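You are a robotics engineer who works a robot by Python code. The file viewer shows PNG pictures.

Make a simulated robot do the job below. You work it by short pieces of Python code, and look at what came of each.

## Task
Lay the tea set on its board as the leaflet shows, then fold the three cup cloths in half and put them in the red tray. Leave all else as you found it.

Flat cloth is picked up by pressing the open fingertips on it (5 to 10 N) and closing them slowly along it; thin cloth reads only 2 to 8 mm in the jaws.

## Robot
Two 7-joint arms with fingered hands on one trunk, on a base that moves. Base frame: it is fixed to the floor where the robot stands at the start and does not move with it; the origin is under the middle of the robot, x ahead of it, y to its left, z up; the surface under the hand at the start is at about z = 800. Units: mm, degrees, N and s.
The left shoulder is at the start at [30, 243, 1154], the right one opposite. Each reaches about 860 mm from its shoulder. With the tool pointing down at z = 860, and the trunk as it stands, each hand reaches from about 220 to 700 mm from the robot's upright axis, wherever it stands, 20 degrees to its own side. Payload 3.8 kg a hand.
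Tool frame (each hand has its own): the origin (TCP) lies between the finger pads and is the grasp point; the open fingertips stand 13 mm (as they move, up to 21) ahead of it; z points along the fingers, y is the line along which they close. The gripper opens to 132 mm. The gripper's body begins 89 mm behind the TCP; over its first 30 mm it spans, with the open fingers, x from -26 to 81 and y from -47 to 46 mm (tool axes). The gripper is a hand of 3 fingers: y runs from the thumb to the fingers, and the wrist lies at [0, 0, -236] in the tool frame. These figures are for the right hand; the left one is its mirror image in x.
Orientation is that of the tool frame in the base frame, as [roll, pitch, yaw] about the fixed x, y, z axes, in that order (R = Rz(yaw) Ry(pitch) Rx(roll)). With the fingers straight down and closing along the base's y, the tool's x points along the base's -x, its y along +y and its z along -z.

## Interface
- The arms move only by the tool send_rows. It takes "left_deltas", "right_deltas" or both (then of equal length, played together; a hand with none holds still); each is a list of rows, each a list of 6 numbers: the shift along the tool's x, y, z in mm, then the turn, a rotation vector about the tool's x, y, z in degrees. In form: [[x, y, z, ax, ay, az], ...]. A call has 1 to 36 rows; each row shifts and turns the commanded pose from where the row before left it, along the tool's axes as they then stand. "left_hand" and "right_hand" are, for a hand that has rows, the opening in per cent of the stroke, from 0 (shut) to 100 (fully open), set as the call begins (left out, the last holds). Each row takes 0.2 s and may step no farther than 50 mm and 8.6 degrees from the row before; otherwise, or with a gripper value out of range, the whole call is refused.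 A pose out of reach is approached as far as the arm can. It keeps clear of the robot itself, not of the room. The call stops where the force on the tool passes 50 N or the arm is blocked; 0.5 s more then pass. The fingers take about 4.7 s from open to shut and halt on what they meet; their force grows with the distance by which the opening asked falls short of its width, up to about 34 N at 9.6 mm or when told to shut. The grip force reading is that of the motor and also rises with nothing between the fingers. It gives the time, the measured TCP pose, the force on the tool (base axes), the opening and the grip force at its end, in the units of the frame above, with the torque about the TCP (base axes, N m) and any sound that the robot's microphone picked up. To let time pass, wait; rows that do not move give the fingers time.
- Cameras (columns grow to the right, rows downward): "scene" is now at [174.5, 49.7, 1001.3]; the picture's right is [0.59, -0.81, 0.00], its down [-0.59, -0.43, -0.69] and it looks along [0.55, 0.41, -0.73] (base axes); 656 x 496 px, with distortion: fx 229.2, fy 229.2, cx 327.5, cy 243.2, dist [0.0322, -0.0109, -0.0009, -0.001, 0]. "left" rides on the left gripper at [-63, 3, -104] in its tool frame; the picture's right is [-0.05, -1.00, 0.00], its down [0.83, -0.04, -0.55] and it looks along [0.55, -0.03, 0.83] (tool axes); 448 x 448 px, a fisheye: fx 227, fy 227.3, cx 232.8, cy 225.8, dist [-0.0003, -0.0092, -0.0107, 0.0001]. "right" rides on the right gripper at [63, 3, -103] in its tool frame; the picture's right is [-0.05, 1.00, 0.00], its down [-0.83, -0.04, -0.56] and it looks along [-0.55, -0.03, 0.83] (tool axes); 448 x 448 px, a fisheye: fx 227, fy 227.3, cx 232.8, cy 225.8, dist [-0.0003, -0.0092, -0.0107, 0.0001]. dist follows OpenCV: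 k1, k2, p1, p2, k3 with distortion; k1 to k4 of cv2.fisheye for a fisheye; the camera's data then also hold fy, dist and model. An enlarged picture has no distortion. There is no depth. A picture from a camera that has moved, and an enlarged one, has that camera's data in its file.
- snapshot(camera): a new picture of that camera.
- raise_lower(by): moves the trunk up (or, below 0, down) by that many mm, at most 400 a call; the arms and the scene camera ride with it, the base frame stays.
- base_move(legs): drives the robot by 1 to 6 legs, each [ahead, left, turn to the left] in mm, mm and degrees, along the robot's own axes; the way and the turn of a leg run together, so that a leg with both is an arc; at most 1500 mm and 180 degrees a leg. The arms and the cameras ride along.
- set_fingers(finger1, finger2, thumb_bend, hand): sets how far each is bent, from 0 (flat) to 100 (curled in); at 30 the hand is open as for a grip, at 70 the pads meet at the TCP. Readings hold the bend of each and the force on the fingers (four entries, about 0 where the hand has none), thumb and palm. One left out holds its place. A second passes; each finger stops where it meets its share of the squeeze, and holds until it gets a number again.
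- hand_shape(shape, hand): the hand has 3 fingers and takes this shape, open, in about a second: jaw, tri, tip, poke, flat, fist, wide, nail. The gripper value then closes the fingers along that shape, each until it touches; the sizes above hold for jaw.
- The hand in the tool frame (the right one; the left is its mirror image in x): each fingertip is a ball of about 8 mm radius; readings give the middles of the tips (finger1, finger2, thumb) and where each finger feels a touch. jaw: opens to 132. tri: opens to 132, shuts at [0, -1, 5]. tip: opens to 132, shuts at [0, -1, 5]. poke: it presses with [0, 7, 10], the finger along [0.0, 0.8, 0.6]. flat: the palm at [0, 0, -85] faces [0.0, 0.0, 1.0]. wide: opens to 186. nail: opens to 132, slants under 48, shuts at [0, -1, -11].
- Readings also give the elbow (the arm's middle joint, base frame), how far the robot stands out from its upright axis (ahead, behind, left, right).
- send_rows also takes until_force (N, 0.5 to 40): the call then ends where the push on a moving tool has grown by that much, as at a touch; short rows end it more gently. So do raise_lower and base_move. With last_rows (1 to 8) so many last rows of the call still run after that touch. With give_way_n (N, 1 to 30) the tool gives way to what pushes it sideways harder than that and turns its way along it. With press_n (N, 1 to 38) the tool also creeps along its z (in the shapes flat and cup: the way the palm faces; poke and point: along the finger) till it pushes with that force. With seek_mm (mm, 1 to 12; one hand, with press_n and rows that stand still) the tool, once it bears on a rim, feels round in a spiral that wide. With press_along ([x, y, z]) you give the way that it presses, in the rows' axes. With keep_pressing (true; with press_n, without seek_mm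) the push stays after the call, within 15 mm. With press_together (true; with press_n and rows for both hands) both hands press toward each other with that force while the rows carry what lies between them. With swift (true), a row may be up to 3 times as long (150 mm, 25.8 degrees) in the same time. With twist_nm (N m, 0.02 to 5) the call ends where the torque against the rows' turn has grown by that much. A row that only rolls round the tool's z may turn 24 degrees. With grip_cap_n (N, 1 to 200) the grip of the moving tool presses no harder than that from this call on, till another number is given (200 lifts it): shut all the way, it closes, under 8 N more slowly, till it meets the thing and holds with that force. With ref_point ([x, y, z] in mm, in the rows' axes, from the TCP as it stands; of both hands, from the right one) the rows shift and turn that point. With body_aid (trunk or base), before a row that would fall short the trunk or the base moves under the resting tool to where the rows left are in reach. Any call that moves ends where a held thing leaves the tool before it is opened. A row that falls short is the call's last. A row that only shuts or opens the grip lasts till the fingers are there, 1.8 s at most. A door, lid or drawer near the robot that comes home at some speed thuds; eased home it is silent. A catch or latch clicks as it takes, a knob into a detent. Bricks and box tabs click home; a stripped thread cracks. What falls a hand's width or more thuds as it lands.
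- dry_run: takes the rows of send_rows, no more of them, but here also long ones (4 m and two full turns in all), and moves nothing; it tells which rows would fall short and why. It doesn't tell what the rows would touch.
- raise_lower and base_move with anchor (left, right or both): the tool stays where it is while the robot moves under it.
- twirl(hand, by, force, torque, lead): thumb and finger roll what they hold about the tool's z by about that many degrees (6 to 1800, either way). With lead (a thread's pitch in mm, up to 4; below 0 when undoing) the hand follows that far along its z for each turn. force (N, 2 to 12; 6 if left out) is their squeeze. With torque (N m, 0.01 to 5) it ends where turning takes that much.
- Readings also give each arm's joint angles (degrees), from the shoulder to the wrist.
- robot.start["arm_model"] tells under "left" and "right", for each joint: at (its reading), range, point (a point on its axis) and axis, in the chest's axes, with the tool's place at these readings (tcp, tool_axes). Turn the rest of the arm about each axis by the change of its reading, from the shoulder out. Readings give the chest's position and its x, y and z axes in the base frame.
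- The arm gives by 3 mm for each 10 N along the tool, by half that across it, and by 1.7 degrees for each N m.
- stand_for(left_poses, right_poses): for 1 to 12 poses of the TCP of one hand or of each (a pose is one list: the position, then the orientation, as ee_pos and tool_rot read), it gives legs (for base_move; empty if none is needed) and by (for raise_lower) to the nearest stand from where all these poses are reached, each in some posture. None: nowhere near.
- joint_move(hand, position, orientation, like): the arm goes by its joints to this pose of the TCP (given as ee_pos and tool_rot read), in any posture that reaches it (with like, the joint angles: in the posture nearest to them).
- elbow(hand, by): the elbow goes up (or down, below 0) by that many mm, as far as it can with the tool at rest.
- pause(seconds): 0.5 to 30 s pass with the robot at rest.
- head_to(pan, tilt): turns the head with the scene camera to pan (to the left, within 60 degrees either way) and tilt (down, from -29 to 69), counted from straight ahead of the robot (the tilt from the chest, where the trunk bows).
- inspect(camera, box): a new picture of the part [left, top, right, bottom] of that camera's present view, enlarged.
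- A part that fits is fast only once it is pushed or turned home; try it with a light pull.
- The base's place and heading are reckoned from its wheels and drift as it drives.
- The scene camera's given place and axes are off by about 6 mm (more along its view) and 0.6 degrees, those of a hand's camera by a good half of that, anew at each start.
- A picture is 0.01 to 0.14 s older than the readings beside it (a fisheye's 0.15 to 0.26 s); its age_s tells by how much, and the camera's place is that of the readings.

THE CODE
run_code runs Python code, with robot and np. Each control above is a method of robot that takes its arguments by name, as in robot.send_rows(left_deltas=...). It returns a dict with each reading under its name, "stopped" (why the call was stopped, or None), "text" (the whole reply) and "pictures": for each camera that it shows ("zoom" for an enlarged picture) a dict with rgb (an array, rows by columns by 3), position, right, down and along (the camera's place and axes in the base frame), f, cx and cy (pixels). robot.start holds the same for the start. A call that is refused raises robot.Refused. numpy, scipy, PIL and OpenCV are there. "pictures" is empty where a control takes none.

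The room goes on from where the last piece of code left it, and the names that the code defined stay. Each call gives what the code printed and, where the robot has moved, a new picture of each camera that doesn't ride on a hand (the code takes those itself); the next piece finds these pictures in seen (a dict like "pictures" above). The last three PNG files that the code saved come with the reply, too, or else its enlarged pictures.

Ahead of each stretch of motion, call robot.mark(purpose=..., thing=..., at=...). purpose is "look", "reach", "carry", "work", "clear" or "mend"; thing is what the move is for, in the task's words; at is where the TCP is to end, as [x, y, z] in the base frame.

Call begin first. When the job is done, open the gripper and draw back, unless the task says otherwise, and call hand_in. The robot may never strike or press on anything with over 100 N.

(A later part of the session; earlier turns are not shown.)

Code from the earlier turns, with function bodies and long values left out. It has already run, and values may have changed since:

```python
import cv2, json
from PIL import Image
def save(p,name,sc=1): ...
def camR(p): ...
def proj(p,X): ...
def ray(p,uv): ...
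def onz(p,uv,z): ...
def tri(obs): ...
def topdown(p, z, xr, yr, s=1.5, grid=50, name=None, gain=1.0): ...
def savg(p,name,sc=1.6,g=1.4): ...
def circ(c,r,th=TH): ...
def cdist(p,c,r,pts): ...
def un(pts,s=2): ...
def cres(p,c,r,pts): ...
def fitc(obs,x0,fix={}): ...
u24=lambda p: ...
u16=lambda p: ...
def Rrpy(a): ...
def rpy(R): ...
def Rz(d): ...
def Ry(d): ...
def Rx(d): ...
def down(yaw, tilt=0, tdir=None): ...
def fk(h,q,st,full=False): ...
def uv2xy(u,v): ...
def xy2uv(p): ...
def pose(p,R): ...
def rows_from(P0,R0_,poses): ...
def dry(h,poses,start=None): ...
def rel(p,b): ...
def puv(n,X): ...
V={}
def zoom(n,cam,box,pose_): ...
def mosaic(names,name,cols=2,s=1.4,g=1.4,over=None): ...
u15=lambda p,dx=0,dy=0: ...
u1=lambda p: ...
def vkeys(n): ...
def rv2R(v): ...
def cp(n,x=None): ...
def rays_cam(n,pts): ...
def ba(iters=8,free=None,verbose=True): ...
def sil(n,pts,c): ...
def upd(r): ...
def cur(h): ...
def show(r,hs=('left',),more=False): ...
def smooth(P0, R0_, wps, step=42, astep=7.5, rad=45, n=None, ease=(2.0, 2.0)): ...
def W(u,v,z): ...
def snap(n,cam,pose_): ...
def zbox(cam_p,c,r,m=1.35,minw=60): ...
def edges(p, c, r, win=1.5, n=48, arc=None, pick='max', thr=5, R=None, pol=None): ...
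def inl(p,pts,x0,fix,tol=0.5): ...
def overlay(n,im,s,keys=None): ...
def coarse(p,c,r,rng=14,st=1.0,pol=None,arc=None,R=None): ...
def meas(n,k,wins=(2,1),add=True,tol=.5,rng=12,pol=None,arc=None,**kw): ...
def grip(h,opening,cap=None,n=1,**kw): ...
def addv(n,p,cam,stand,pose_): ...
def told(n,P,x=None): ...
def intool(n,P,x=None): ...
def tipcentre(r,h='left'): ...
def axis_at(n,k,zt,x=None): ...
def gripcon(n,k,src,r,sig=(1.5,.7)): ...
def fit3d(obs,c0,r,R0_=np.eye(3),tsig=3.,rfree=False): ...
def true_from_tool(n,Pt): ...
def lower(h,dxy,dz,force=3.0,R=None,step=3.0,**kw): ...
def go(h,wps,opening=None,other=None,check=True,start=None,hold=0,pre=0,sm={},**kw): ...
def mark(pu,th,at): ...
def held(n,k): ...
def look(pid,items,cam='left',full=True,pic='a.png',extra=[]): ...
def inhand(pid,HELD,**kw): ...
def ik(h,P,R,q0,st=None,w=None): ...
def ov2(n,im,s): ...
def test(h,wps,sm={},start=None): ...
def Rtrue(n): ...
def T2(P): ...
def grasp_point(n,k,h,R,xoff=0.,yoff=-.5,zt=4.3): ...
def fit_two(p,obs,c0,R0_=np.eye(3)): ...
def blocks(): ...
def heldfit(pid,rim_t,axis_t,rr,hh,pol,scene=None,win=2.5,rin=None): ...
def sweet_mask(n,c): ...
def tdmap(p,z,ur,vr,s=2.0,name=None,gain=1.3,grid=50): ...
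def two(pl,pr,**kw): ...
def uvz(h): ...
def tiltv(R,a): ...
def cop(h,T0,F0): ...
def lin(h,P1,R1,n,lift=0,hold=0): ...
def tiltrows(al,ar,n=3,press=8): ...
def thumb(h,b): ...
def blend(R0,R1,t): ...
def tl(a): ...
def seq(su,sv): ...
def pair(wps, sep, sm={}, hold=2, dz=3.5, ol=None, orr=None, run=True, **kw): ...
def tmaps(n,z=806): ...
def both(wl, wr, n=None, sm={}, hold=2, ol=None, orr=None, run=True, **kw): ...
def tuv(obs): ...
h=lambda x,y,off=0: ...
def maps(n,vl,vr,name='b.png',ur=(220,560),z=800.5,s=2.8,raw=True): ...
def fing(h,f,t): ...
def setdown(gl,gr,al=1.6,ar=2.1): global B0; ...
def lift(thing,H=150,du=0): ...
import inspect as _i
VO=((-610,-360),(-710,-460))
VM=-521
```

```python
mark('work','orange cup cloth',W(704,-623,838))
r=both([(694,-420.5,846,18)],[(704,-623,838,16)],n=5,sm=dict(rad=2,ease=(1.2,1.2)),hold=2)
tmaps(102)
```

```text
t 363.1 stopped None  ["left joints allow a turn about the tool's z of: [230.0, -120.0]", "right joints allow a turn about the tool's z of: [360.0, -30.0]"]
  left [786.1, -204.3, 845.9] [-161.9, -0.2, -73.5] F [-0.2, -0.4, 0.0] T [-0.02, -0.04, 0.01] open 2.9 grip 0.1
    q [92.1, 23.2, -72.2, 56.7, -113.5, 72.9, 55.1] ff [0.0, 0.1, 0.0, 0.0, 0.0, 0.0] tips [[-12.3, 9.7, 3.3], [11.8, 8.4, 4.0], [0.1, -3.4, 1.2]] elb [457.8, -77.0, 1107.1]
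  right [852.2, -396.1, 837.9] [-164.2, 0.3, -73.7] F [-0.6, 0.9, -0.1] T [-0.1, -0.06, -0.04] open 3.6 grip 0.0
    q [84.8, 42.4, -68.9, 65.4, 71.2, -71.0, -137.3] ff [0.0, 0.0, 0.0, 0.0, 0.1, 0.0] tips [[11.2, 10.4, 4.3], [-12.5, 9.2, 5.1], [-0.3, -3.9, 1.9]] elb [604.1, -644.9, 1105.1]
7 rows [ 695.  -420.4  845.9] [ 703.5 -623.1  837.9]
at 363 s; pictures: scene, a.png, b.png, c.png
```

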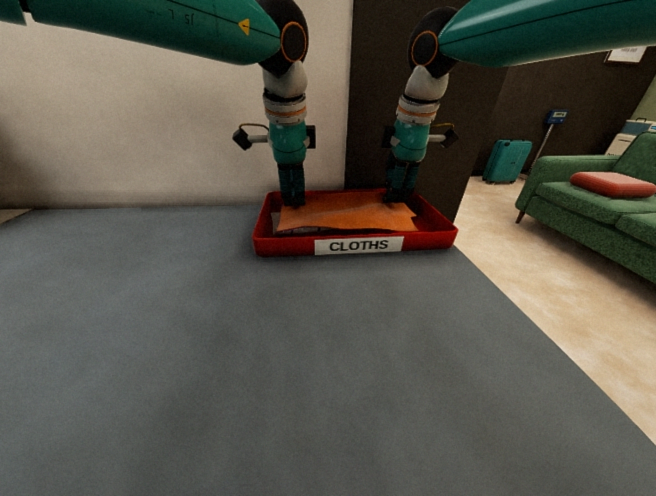

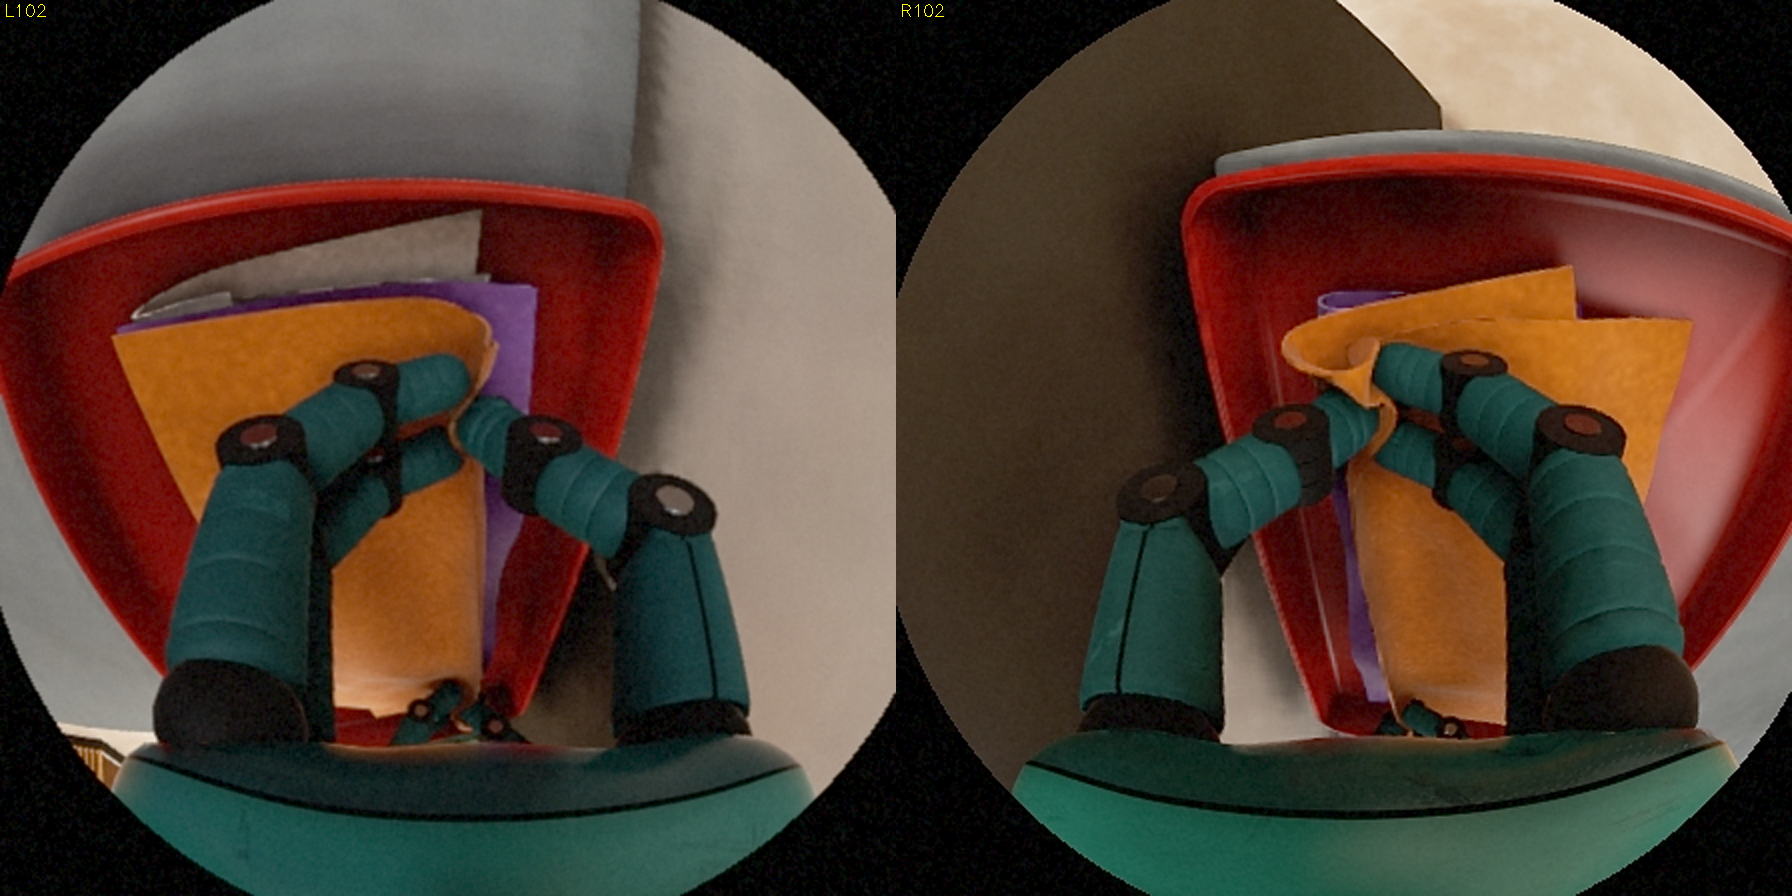

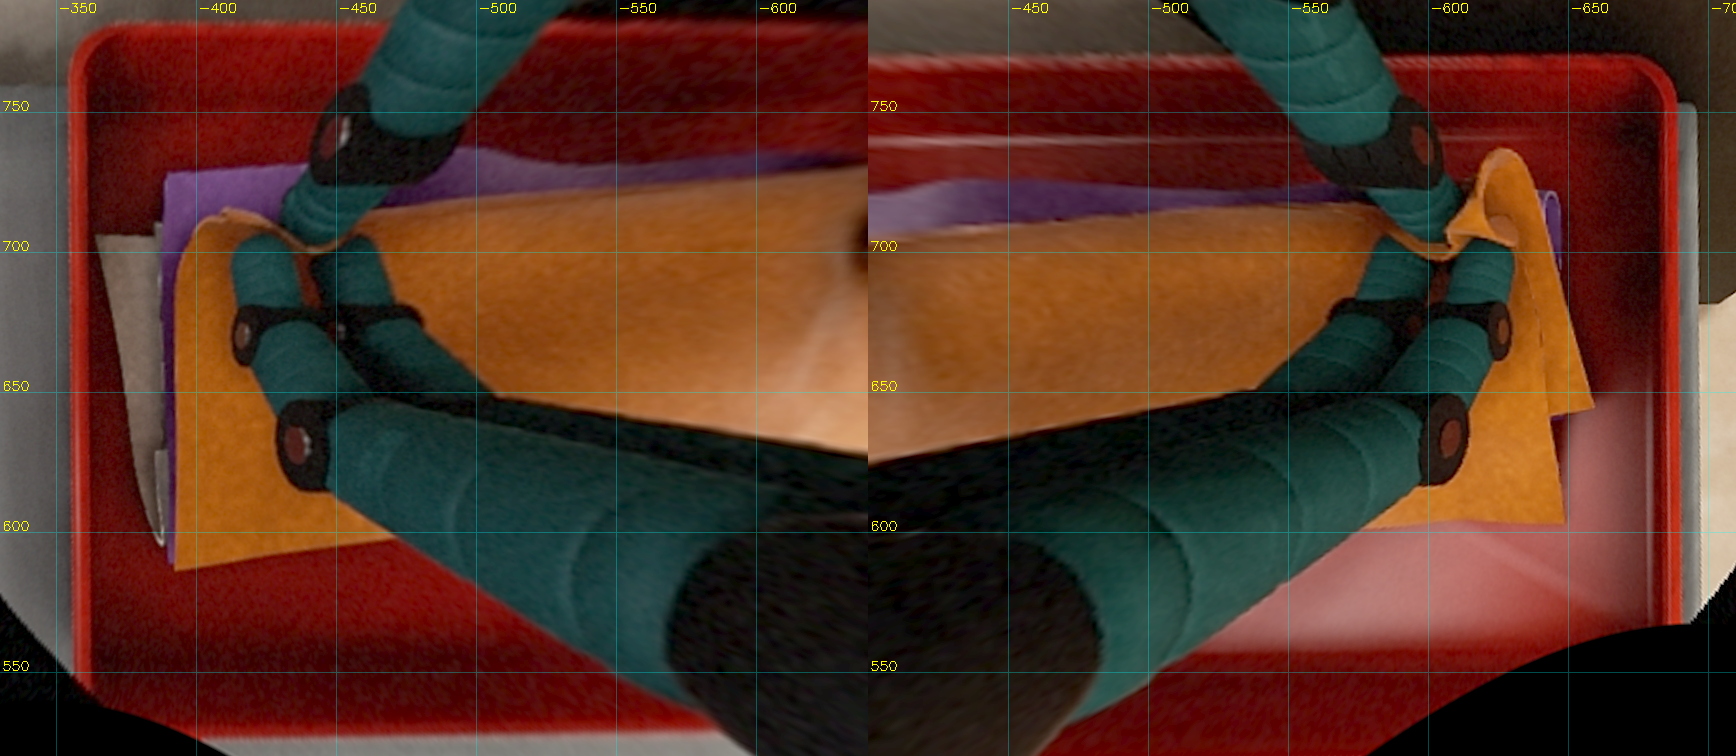

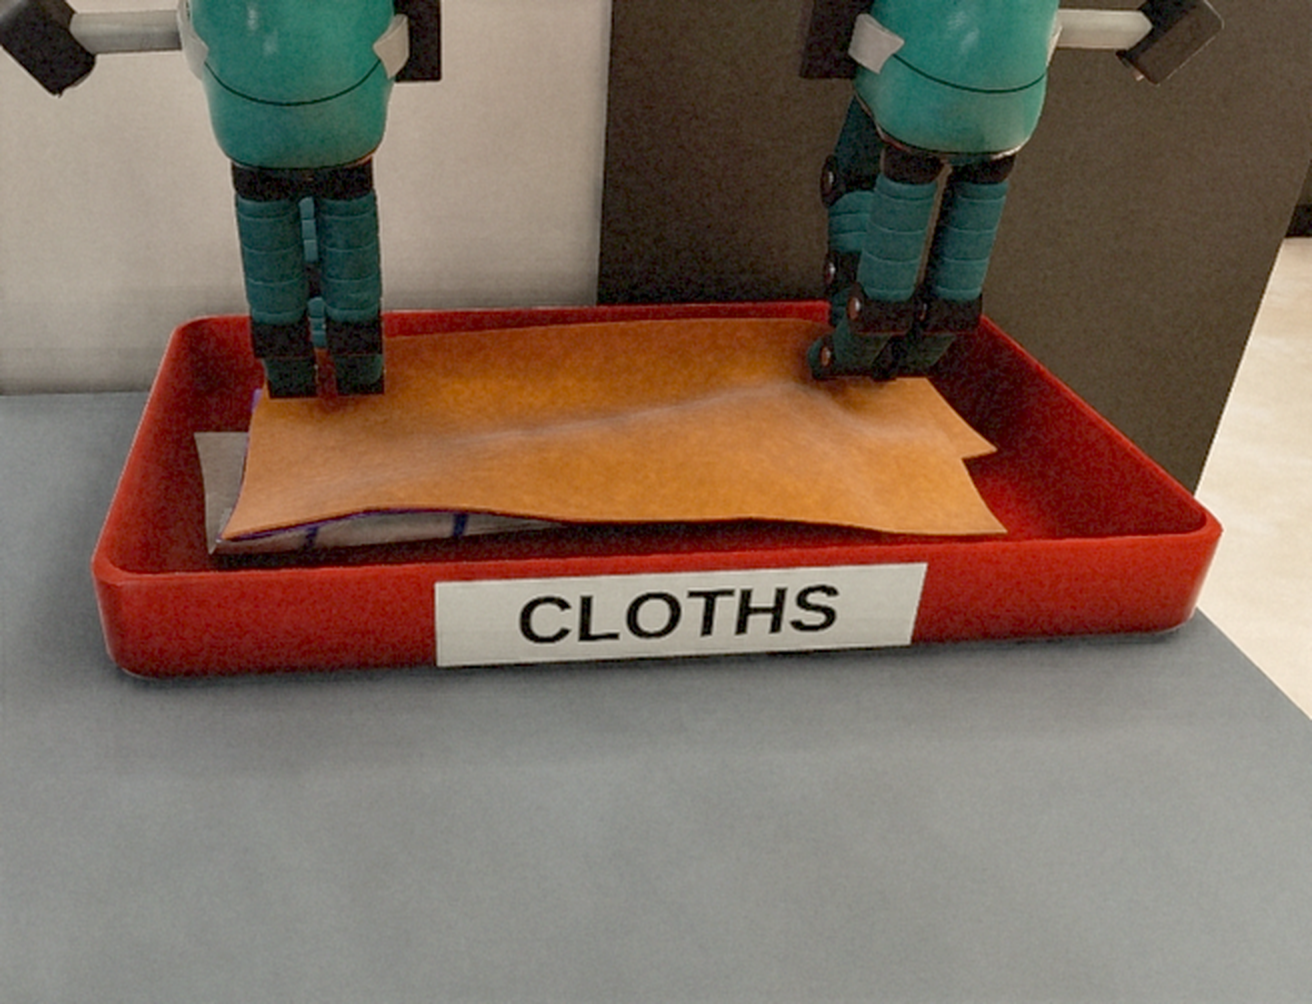

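```python
mark('mend','orange cup cloth',W(700,VM-102,954))
r=pair([(686,VM,864,18),(664,VM,892,19),(632,VM,920,20),(616,VM,944,21),(632,VM,962,23),(700,VM,956,29)],204,sm=dict(step=14,rad=16,ease=(2.5,4)),hold=3)
tmaps(103)
```

```text
t 367.6 stopped None  ["left joints allow a turn about the tool's z of: [240.0, -130.0]", "right joints allow a turn about the tool's z of: [360.0, -50.0]"]
  left [790.6, -202.1, 957.4] [-151.0, 0.3, -73.0] F [-0.1, -0.2, -0.2] T [-0.03, -0.05, -0.01] open 2.9 grip 0.0
    q [98.7, 31.5, -70.4, 73.4, -118.6, 78.5, 65.1] ff [0.0, 0.1, 0.1, 0.0, 0.1, 0.0] tips [[-12.3, 9.7, 3.3], [11.8, 8.4, 4.0], [0.1, -3.4, 1.2]] elb [453.1, -44.1, 1159.2]
  right [849.3, -396.3, 953.6] [-151.1, -0.1, -73.2] F [-0.4, 0.8, -0.4] T [-0.06, -0.08, -0.05] open 3.6 grip 0.0
    q [89.8, 53.9, -66.6, 86.6, 64.8, -73.4, -125.4] ff [0.1, 0.0, 0.0, 0.0, 0.0, 0.0] tips [[11.2, 10.4, 4.3], [-12.5, 9.2, 5.1], [0.2, -3.9, 1.0]] elb [602.1, -693.9, 1156.9]
22 rows [ 699.9 -419.5  957.4] [ 700.7 -622.4  953.6]
at 368 s; pictures: scene, a.png, b.png, c.png
```

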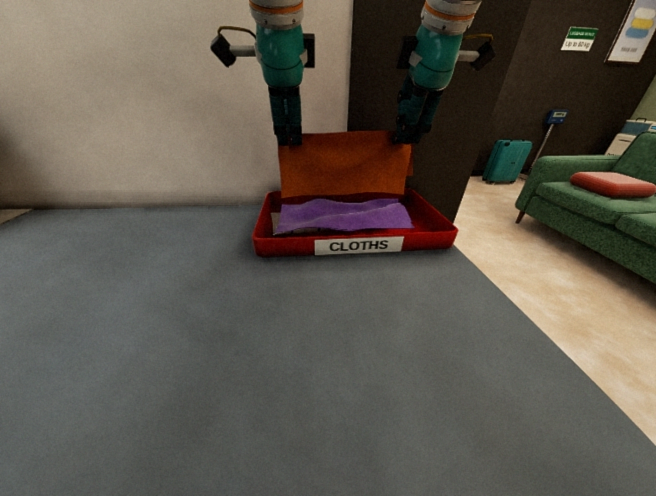

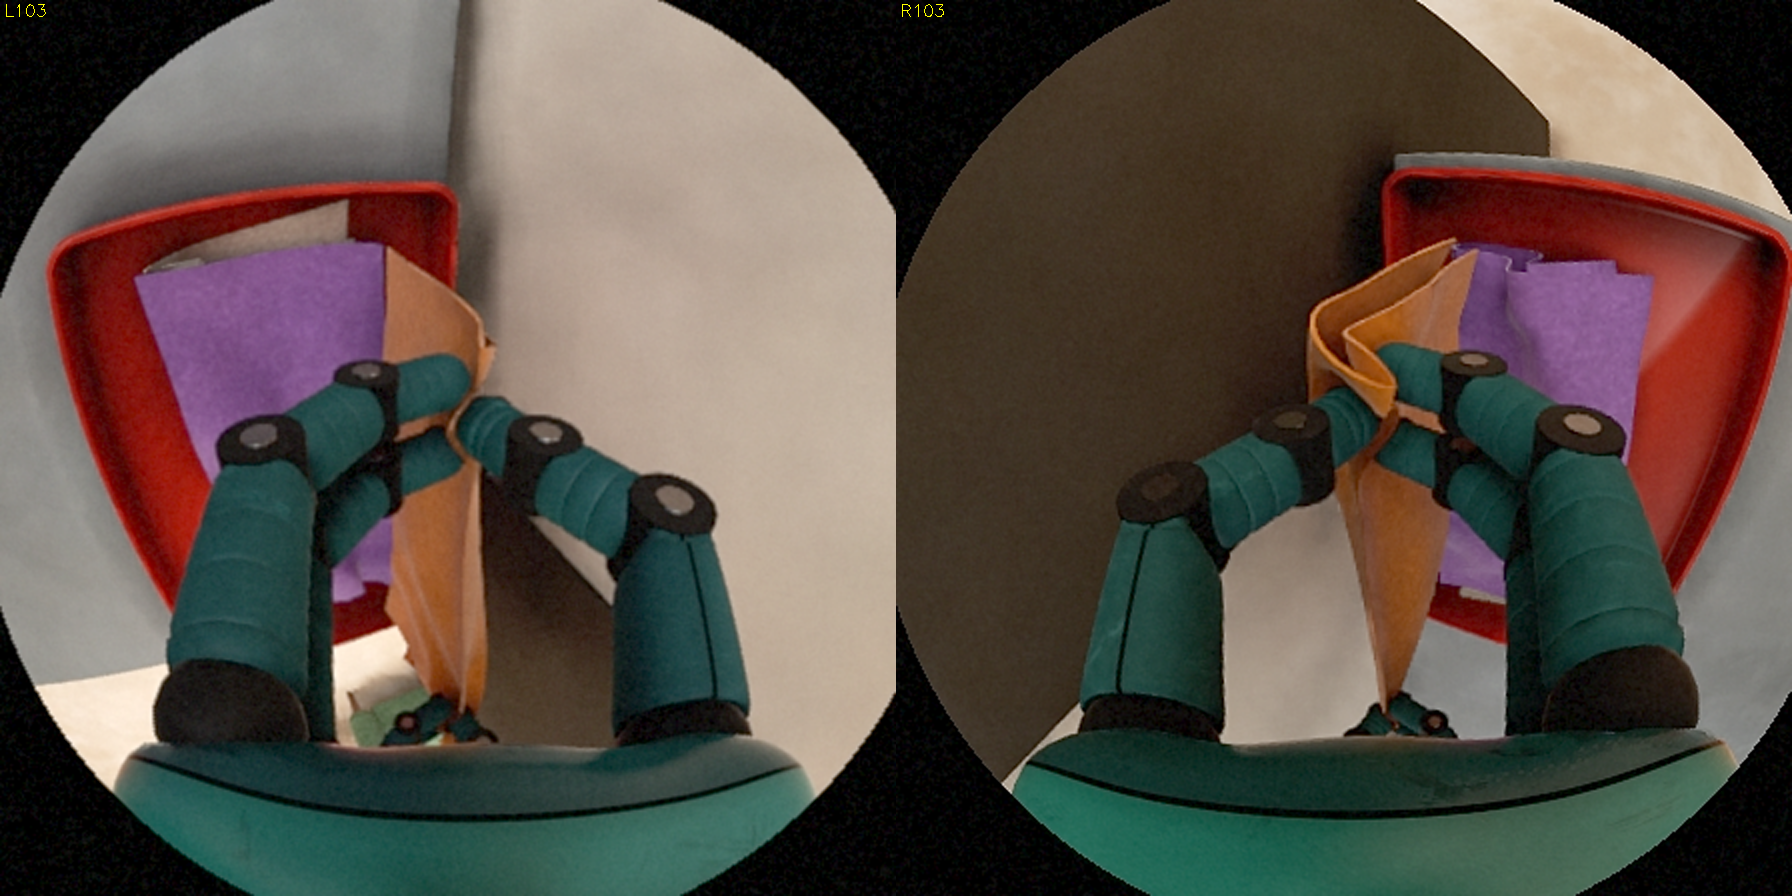

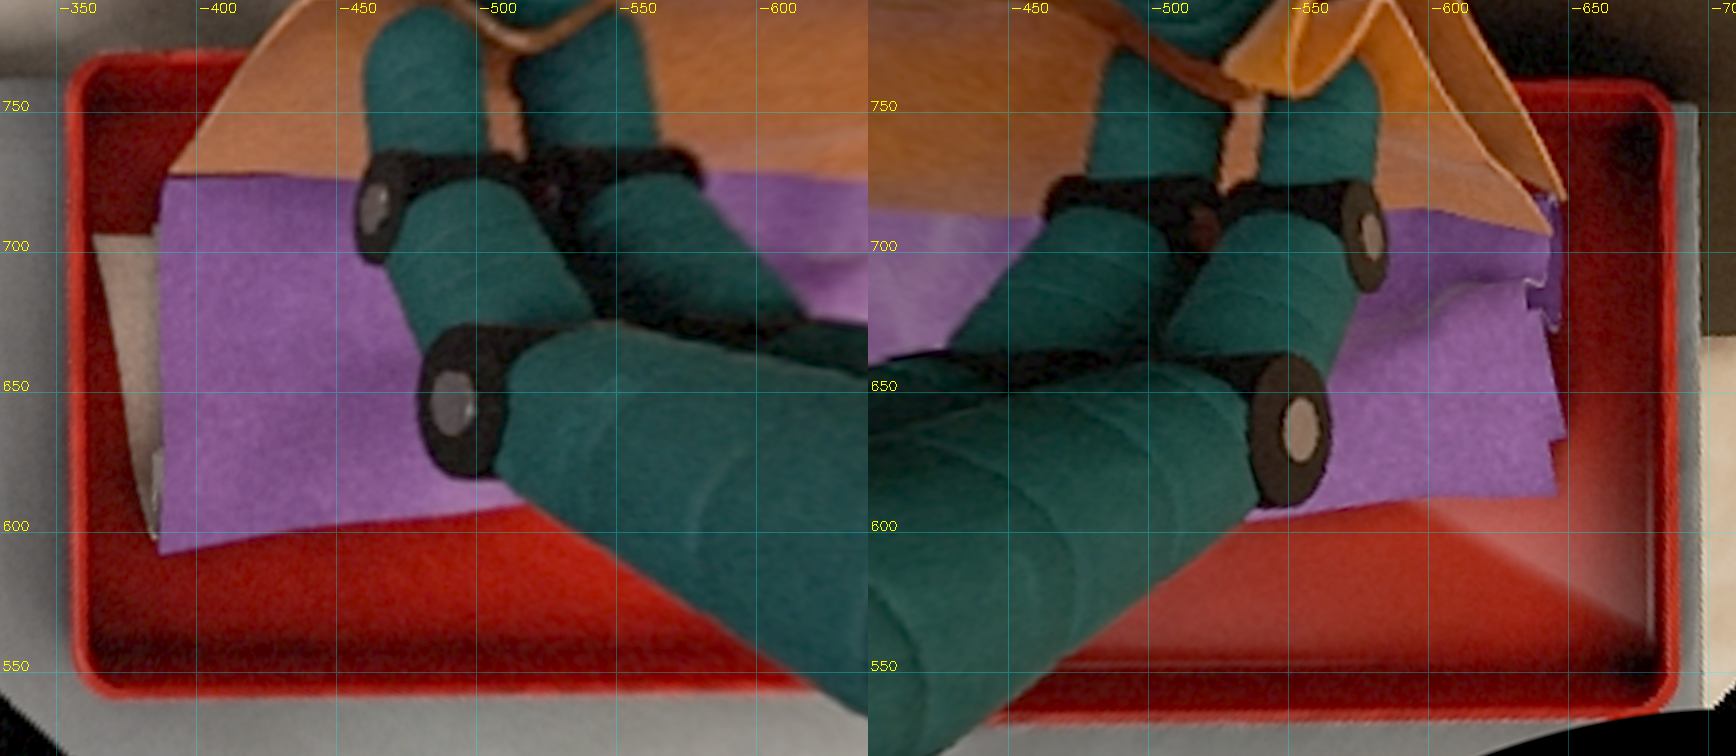

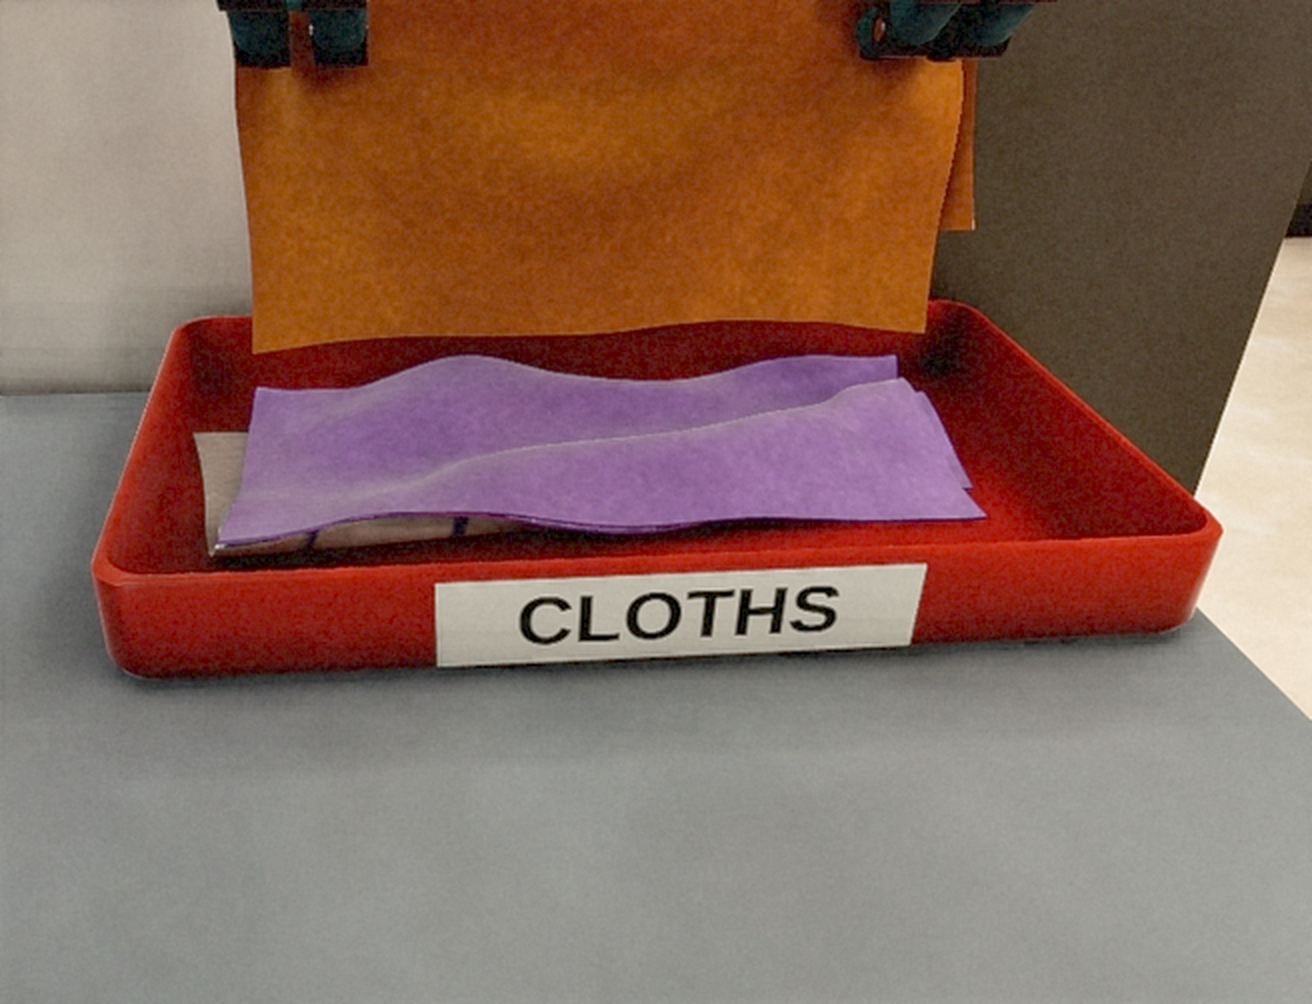

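```python
zoom('r103_z','right',[170,100,320,250],'r103'); savg(V['r103_z']['p'],'a.png',2.0,g=1.5)
zoom('l103_z','left',[170,250,290,390],'l103'); savg(V['l103_z']['p'],'b.png',2.0,g=1.6)
zoom('s103_z','scene',[265,105,445,215],'s73'); savg(V['s103_z']['p'],'c.png',2.0,g=2.0)
print(tuv([('R103',h(1477,250,896)),('s103_t',h(925,332,0))]), tuv([('R103',h(1455,238,896)),('s103_t',h(974,229,0))]), tuv([('L103',h(387,246,0)),('s103_t',h(253,352,0))]))
```

```text
(array([ 698.1, -647.4,  842.5]), array([2.2, 2.2])) (array([ 696.1, -657.4,  882. ]), array([2.3, 2.3])) (array([ 719.7, -388.4,  832.9]), array([2.1, 2.1]))
at 368 s; pictures: a.png, b.png, c.png
```

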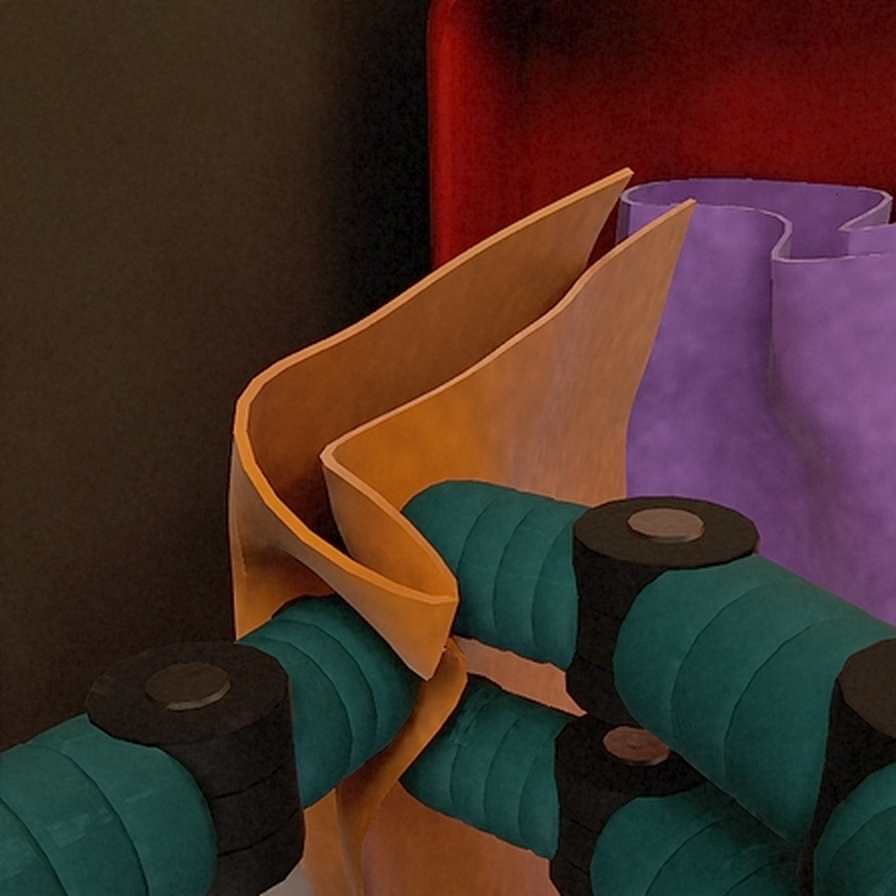

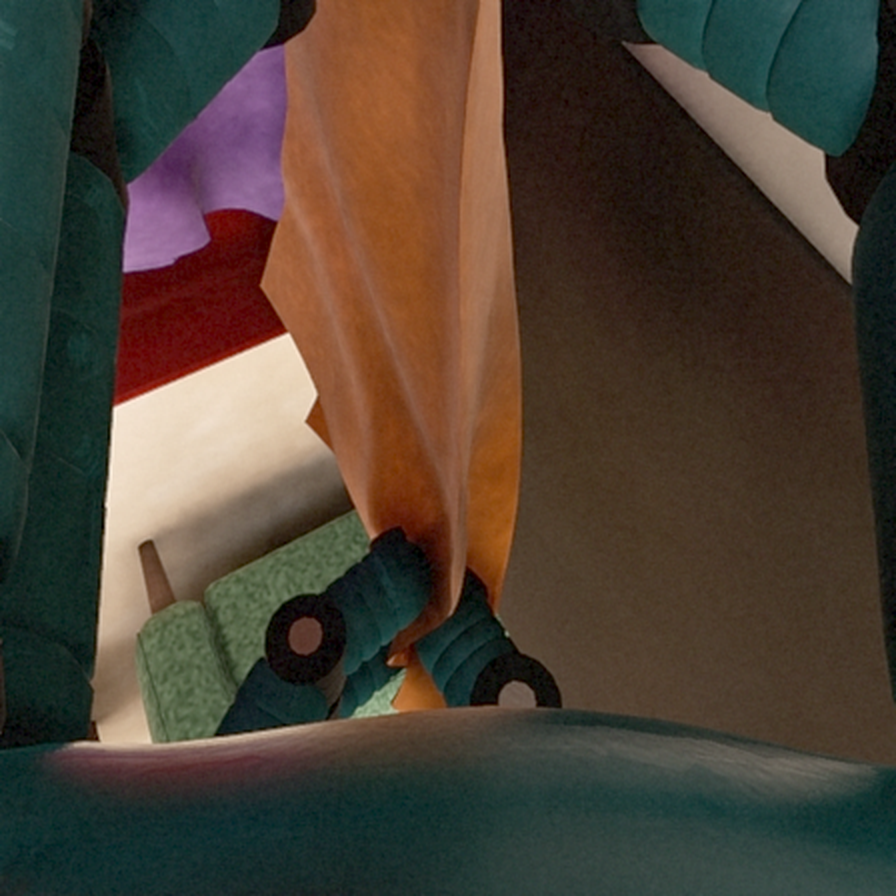

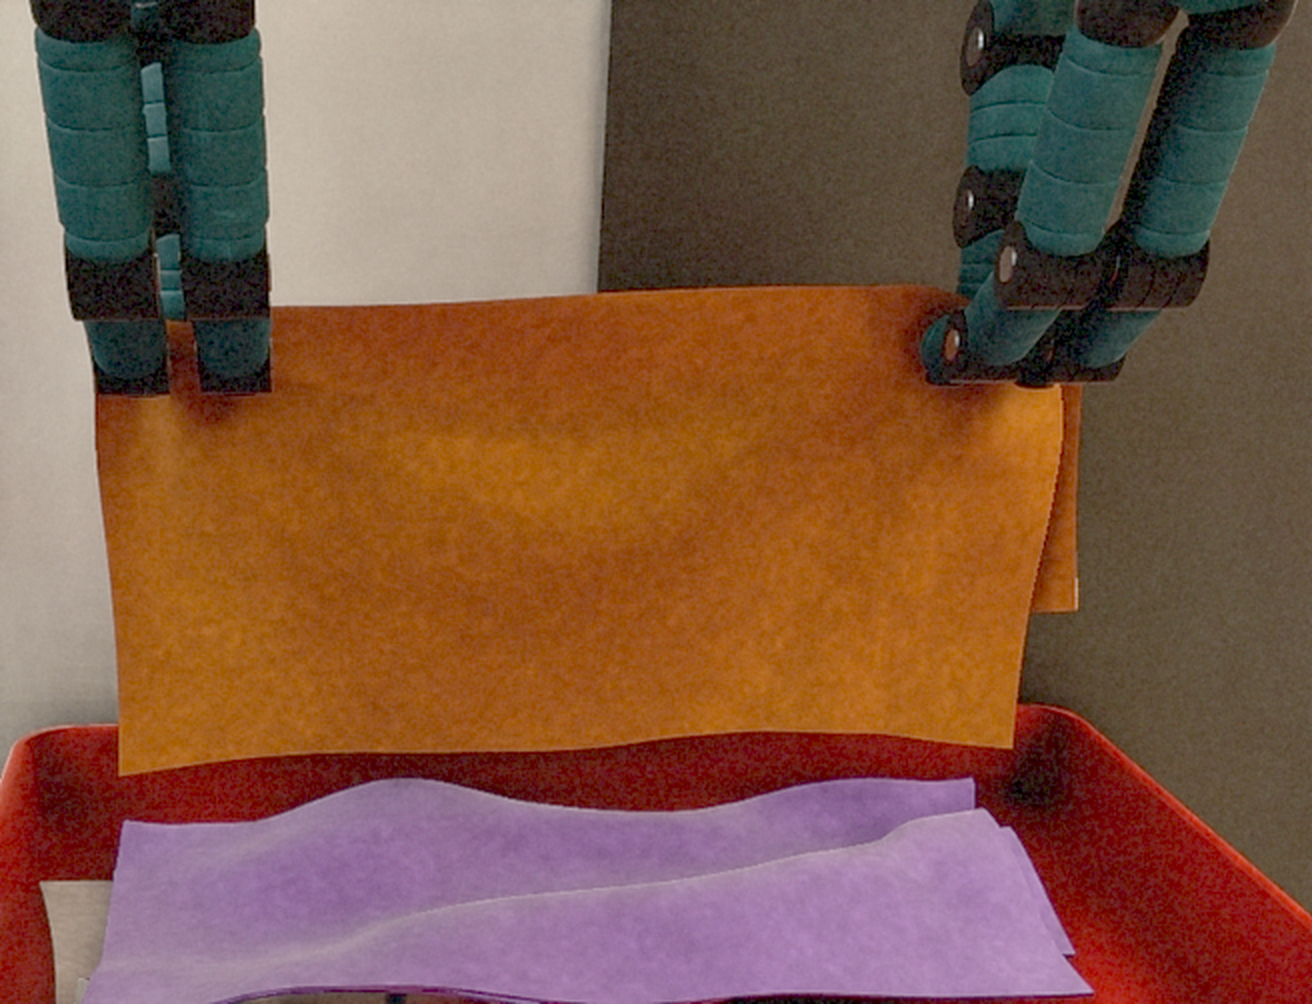

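```python
print('near right, first hang',tuv([('R100',h(1388,253,896)),('S100',h(1128,658,0))]))
print('left, first hang',tuv([('L100',h(471,256,0)),('S100',h(534,704,0))]))
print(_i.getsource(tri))
def rayuv(n,px):
    p=cp(n); d=ray(p,np.array(px,float)); d=d[1] if isinstance(d,tuple) else d
    return np.r_[xy2uv(p['position'][:2]),p['position'][2]], np.r_[xy2uv(d[:2]),d[2]]
for nm,n,px in (('far R100','R100',h(1337,243,896)),('near R100','R100',h(1388,253,896)),('far R92','R92',h(1330,253,896)),('near R92','R92',h(1386,252,896)),('far R103','R103',h(1455,238,896))):
    o,d=rayuv(n,px); print(nm,o.round(1),[ (o+d*(z-o[2])/d[2]).round(1).tolist() for z in (840,855,870,885)])
print('purple near',tuv([('R92',h(1386,252,896)),('s91',h(446,692,0))]),'far',tuv([('R92',h(1330,253,896)),('s91',h(464,626,0))]))
```

```text
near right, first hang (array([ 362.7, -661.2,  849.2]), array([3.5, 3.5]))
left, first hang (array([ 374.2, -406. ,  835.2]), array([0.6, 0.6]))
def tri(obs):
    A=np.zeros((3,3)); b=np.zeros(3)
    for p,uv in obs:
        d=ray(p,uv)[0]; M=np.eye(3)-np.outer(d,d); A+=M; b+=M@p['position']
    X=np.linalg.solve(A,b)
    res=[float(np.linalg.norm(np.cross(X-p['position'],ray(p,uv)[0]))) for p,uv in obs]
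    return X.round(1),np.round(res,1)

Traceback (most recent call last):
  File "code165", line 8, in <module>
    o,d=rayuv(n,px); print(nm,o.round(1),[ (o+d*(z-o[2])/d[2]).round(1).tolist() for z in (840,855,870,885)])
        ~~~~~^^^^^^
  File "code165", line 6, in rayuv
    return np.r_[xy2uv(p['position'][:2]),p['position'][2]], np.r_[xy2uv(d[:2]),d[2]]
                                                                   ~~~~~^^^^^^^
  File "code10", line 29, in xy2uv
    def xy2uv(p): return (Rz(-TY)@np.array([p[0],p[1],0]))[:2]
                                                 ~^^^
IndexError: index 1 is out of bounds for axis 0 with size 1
at 368 s; pictures: none, as the robot has not moved
```

```python
def rayuv(n,px):
    p=cp(n); d=ray(p,np.array(px,float))[0]
    return np.r_[xy2uv(p['position'][:2]),p['position'][2]], np.r_[xy2uv(d[:2]),d[2]]
for nm,n,px in (('far R100','R100',h(1337,243,896)),('near R100','R100',h(1388,253,896)),('far R92','R92',h(1330,253,896)),('near R92','R92',h(1386,252,896)),('far R103','R103',h(1455,238,896))):
    o,d=rayuv(n,px); print(nm,o.round(1),[ (o+d*(z-o[2])/d[2]).round(1).tolist() for z in (840,855,870,885)])
print('purple near',tuv([('R92',h(1386,252,896)),('s91',h(446,692,0))]),'far',tuv([('R92',h(1330,253,896)),('s91',h(464,626,0))]))
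# all the right-hand views of this pinch side by side
ims=[]
for n in ('R99','R100','R101','R103'):
    im=V[n]['p']['rgb'][105:235,175:305]; im=(255*(im/255.)**(1/1.4)).astype(np.uint8); ims.append(cv2.resize(im,None,fx=3.6,fy=3.6,interpolation=cv2.INTER_CUBIC))
ims2=[]
for n in ('L99','L100','L101','L103'):
    im=V[n]['p']['rgb'][260:390,170:300]; im=(255*(im/255.)**(1/1.4)).astype(np.uint8); ims2.append(cv2.resize(im,None,fx=3.6,fy=3.6,interpolation=cv2.INTER_CUBIC))
Image.fromarray(np.vstack([np.hstack(ims),np.hstack(ims2)])).save('a.png')
```

```text
far R100 [ 372.6 -697.5 1066.3] [[383.6, -667.5, 840.0], [382.9, -669.5, 855.0], [382.2, -671.5, 870.0], [381.5, -673.5, 885.0]]
near R100 [ 372.6 -697.5 1066.3] [[359.0, -661.3, 840.0], [359.9, -663.7, 855.0], [360.8, -666.1, 870.0], [361.7, -668.5, 885.0]]
far R92 [ 382.2 -408.7 1065.8] [[398.0, -373.3, 840.0], [396.9, -375.6, 855.0], [395.9, -378.0, 870.0], [394.8, -380.3, 885.0]]
near R92 [ 382.2 -408.7 1065.8] [[370.6, -372.3, 840.0], [371.4, -374.8, 855.0], [372.2, -377.2, 870.0], [372.9, -379.6, 885.0]]
far R103 [ 643.5 -681.4 1044.6] [[708.2, -653.7, 840.0], [703.4, -655.7, 855.0], [698.7, -657.8, 870.0], [693.9, -659.8, 885.0]]
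purple near (array([ 371.2, -374.1,  850.4]), array([0.2, 0.2])) far (array([ 396.7, -376.2,  858.2]), array([0., 0.]))
at 368 s; pictures: a.png
```

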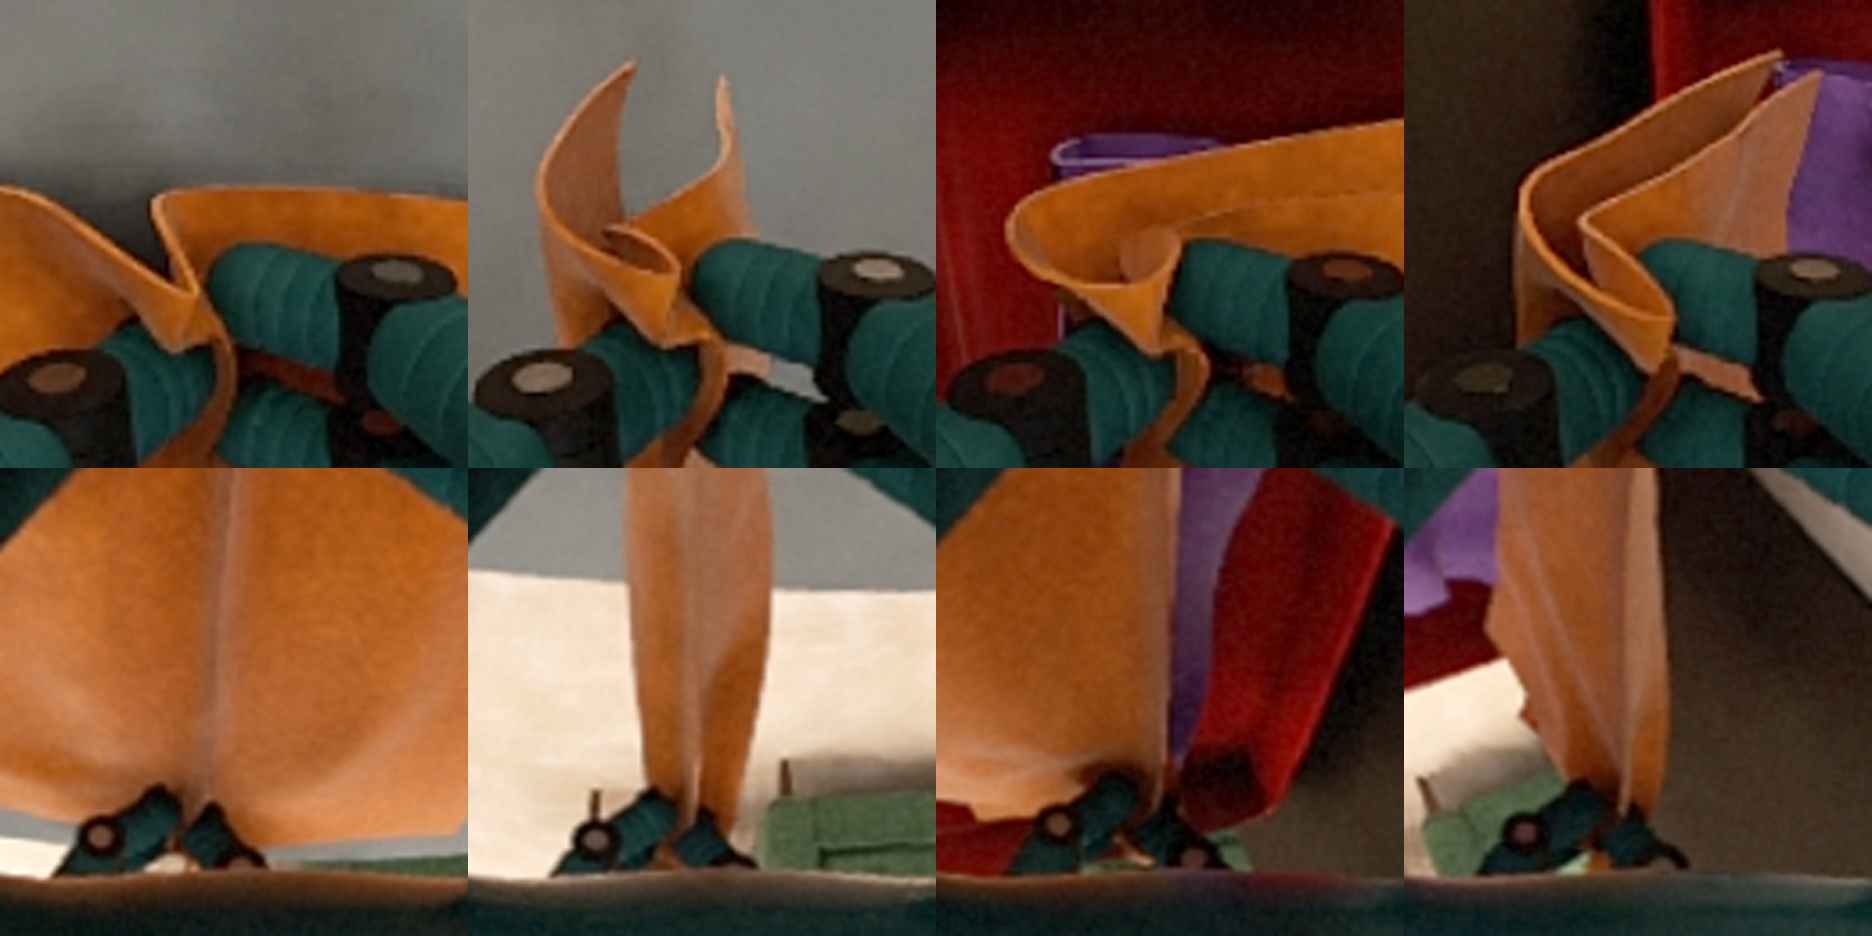

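```python
mark('mend','orange cup cloth',cur('right')[0])
r=upd(robot.set_fingers(finger1=58,hand='right')); print(r['stopped'],r['right_bend'],r['right_fingertips'])
zoom('r104_z','right',[170,100,320,250],'r104'); savg(V['r104_z']['p'],'a.png',2.0,g=1.5)
zoom('s104_z','scene',[265,105,445,215],'s73'); savg(V['s104_z']['p'],'c.png',2.0,g=2.0)
```

```text
None [57.0, 69.0, 75.0] [[11.7, 28.9, 4.6], [-12.8, 9.9, 5.0], [0.2, -1.4, -0.2]]
at 369 s; pictures: scene, a.png, c.png
```

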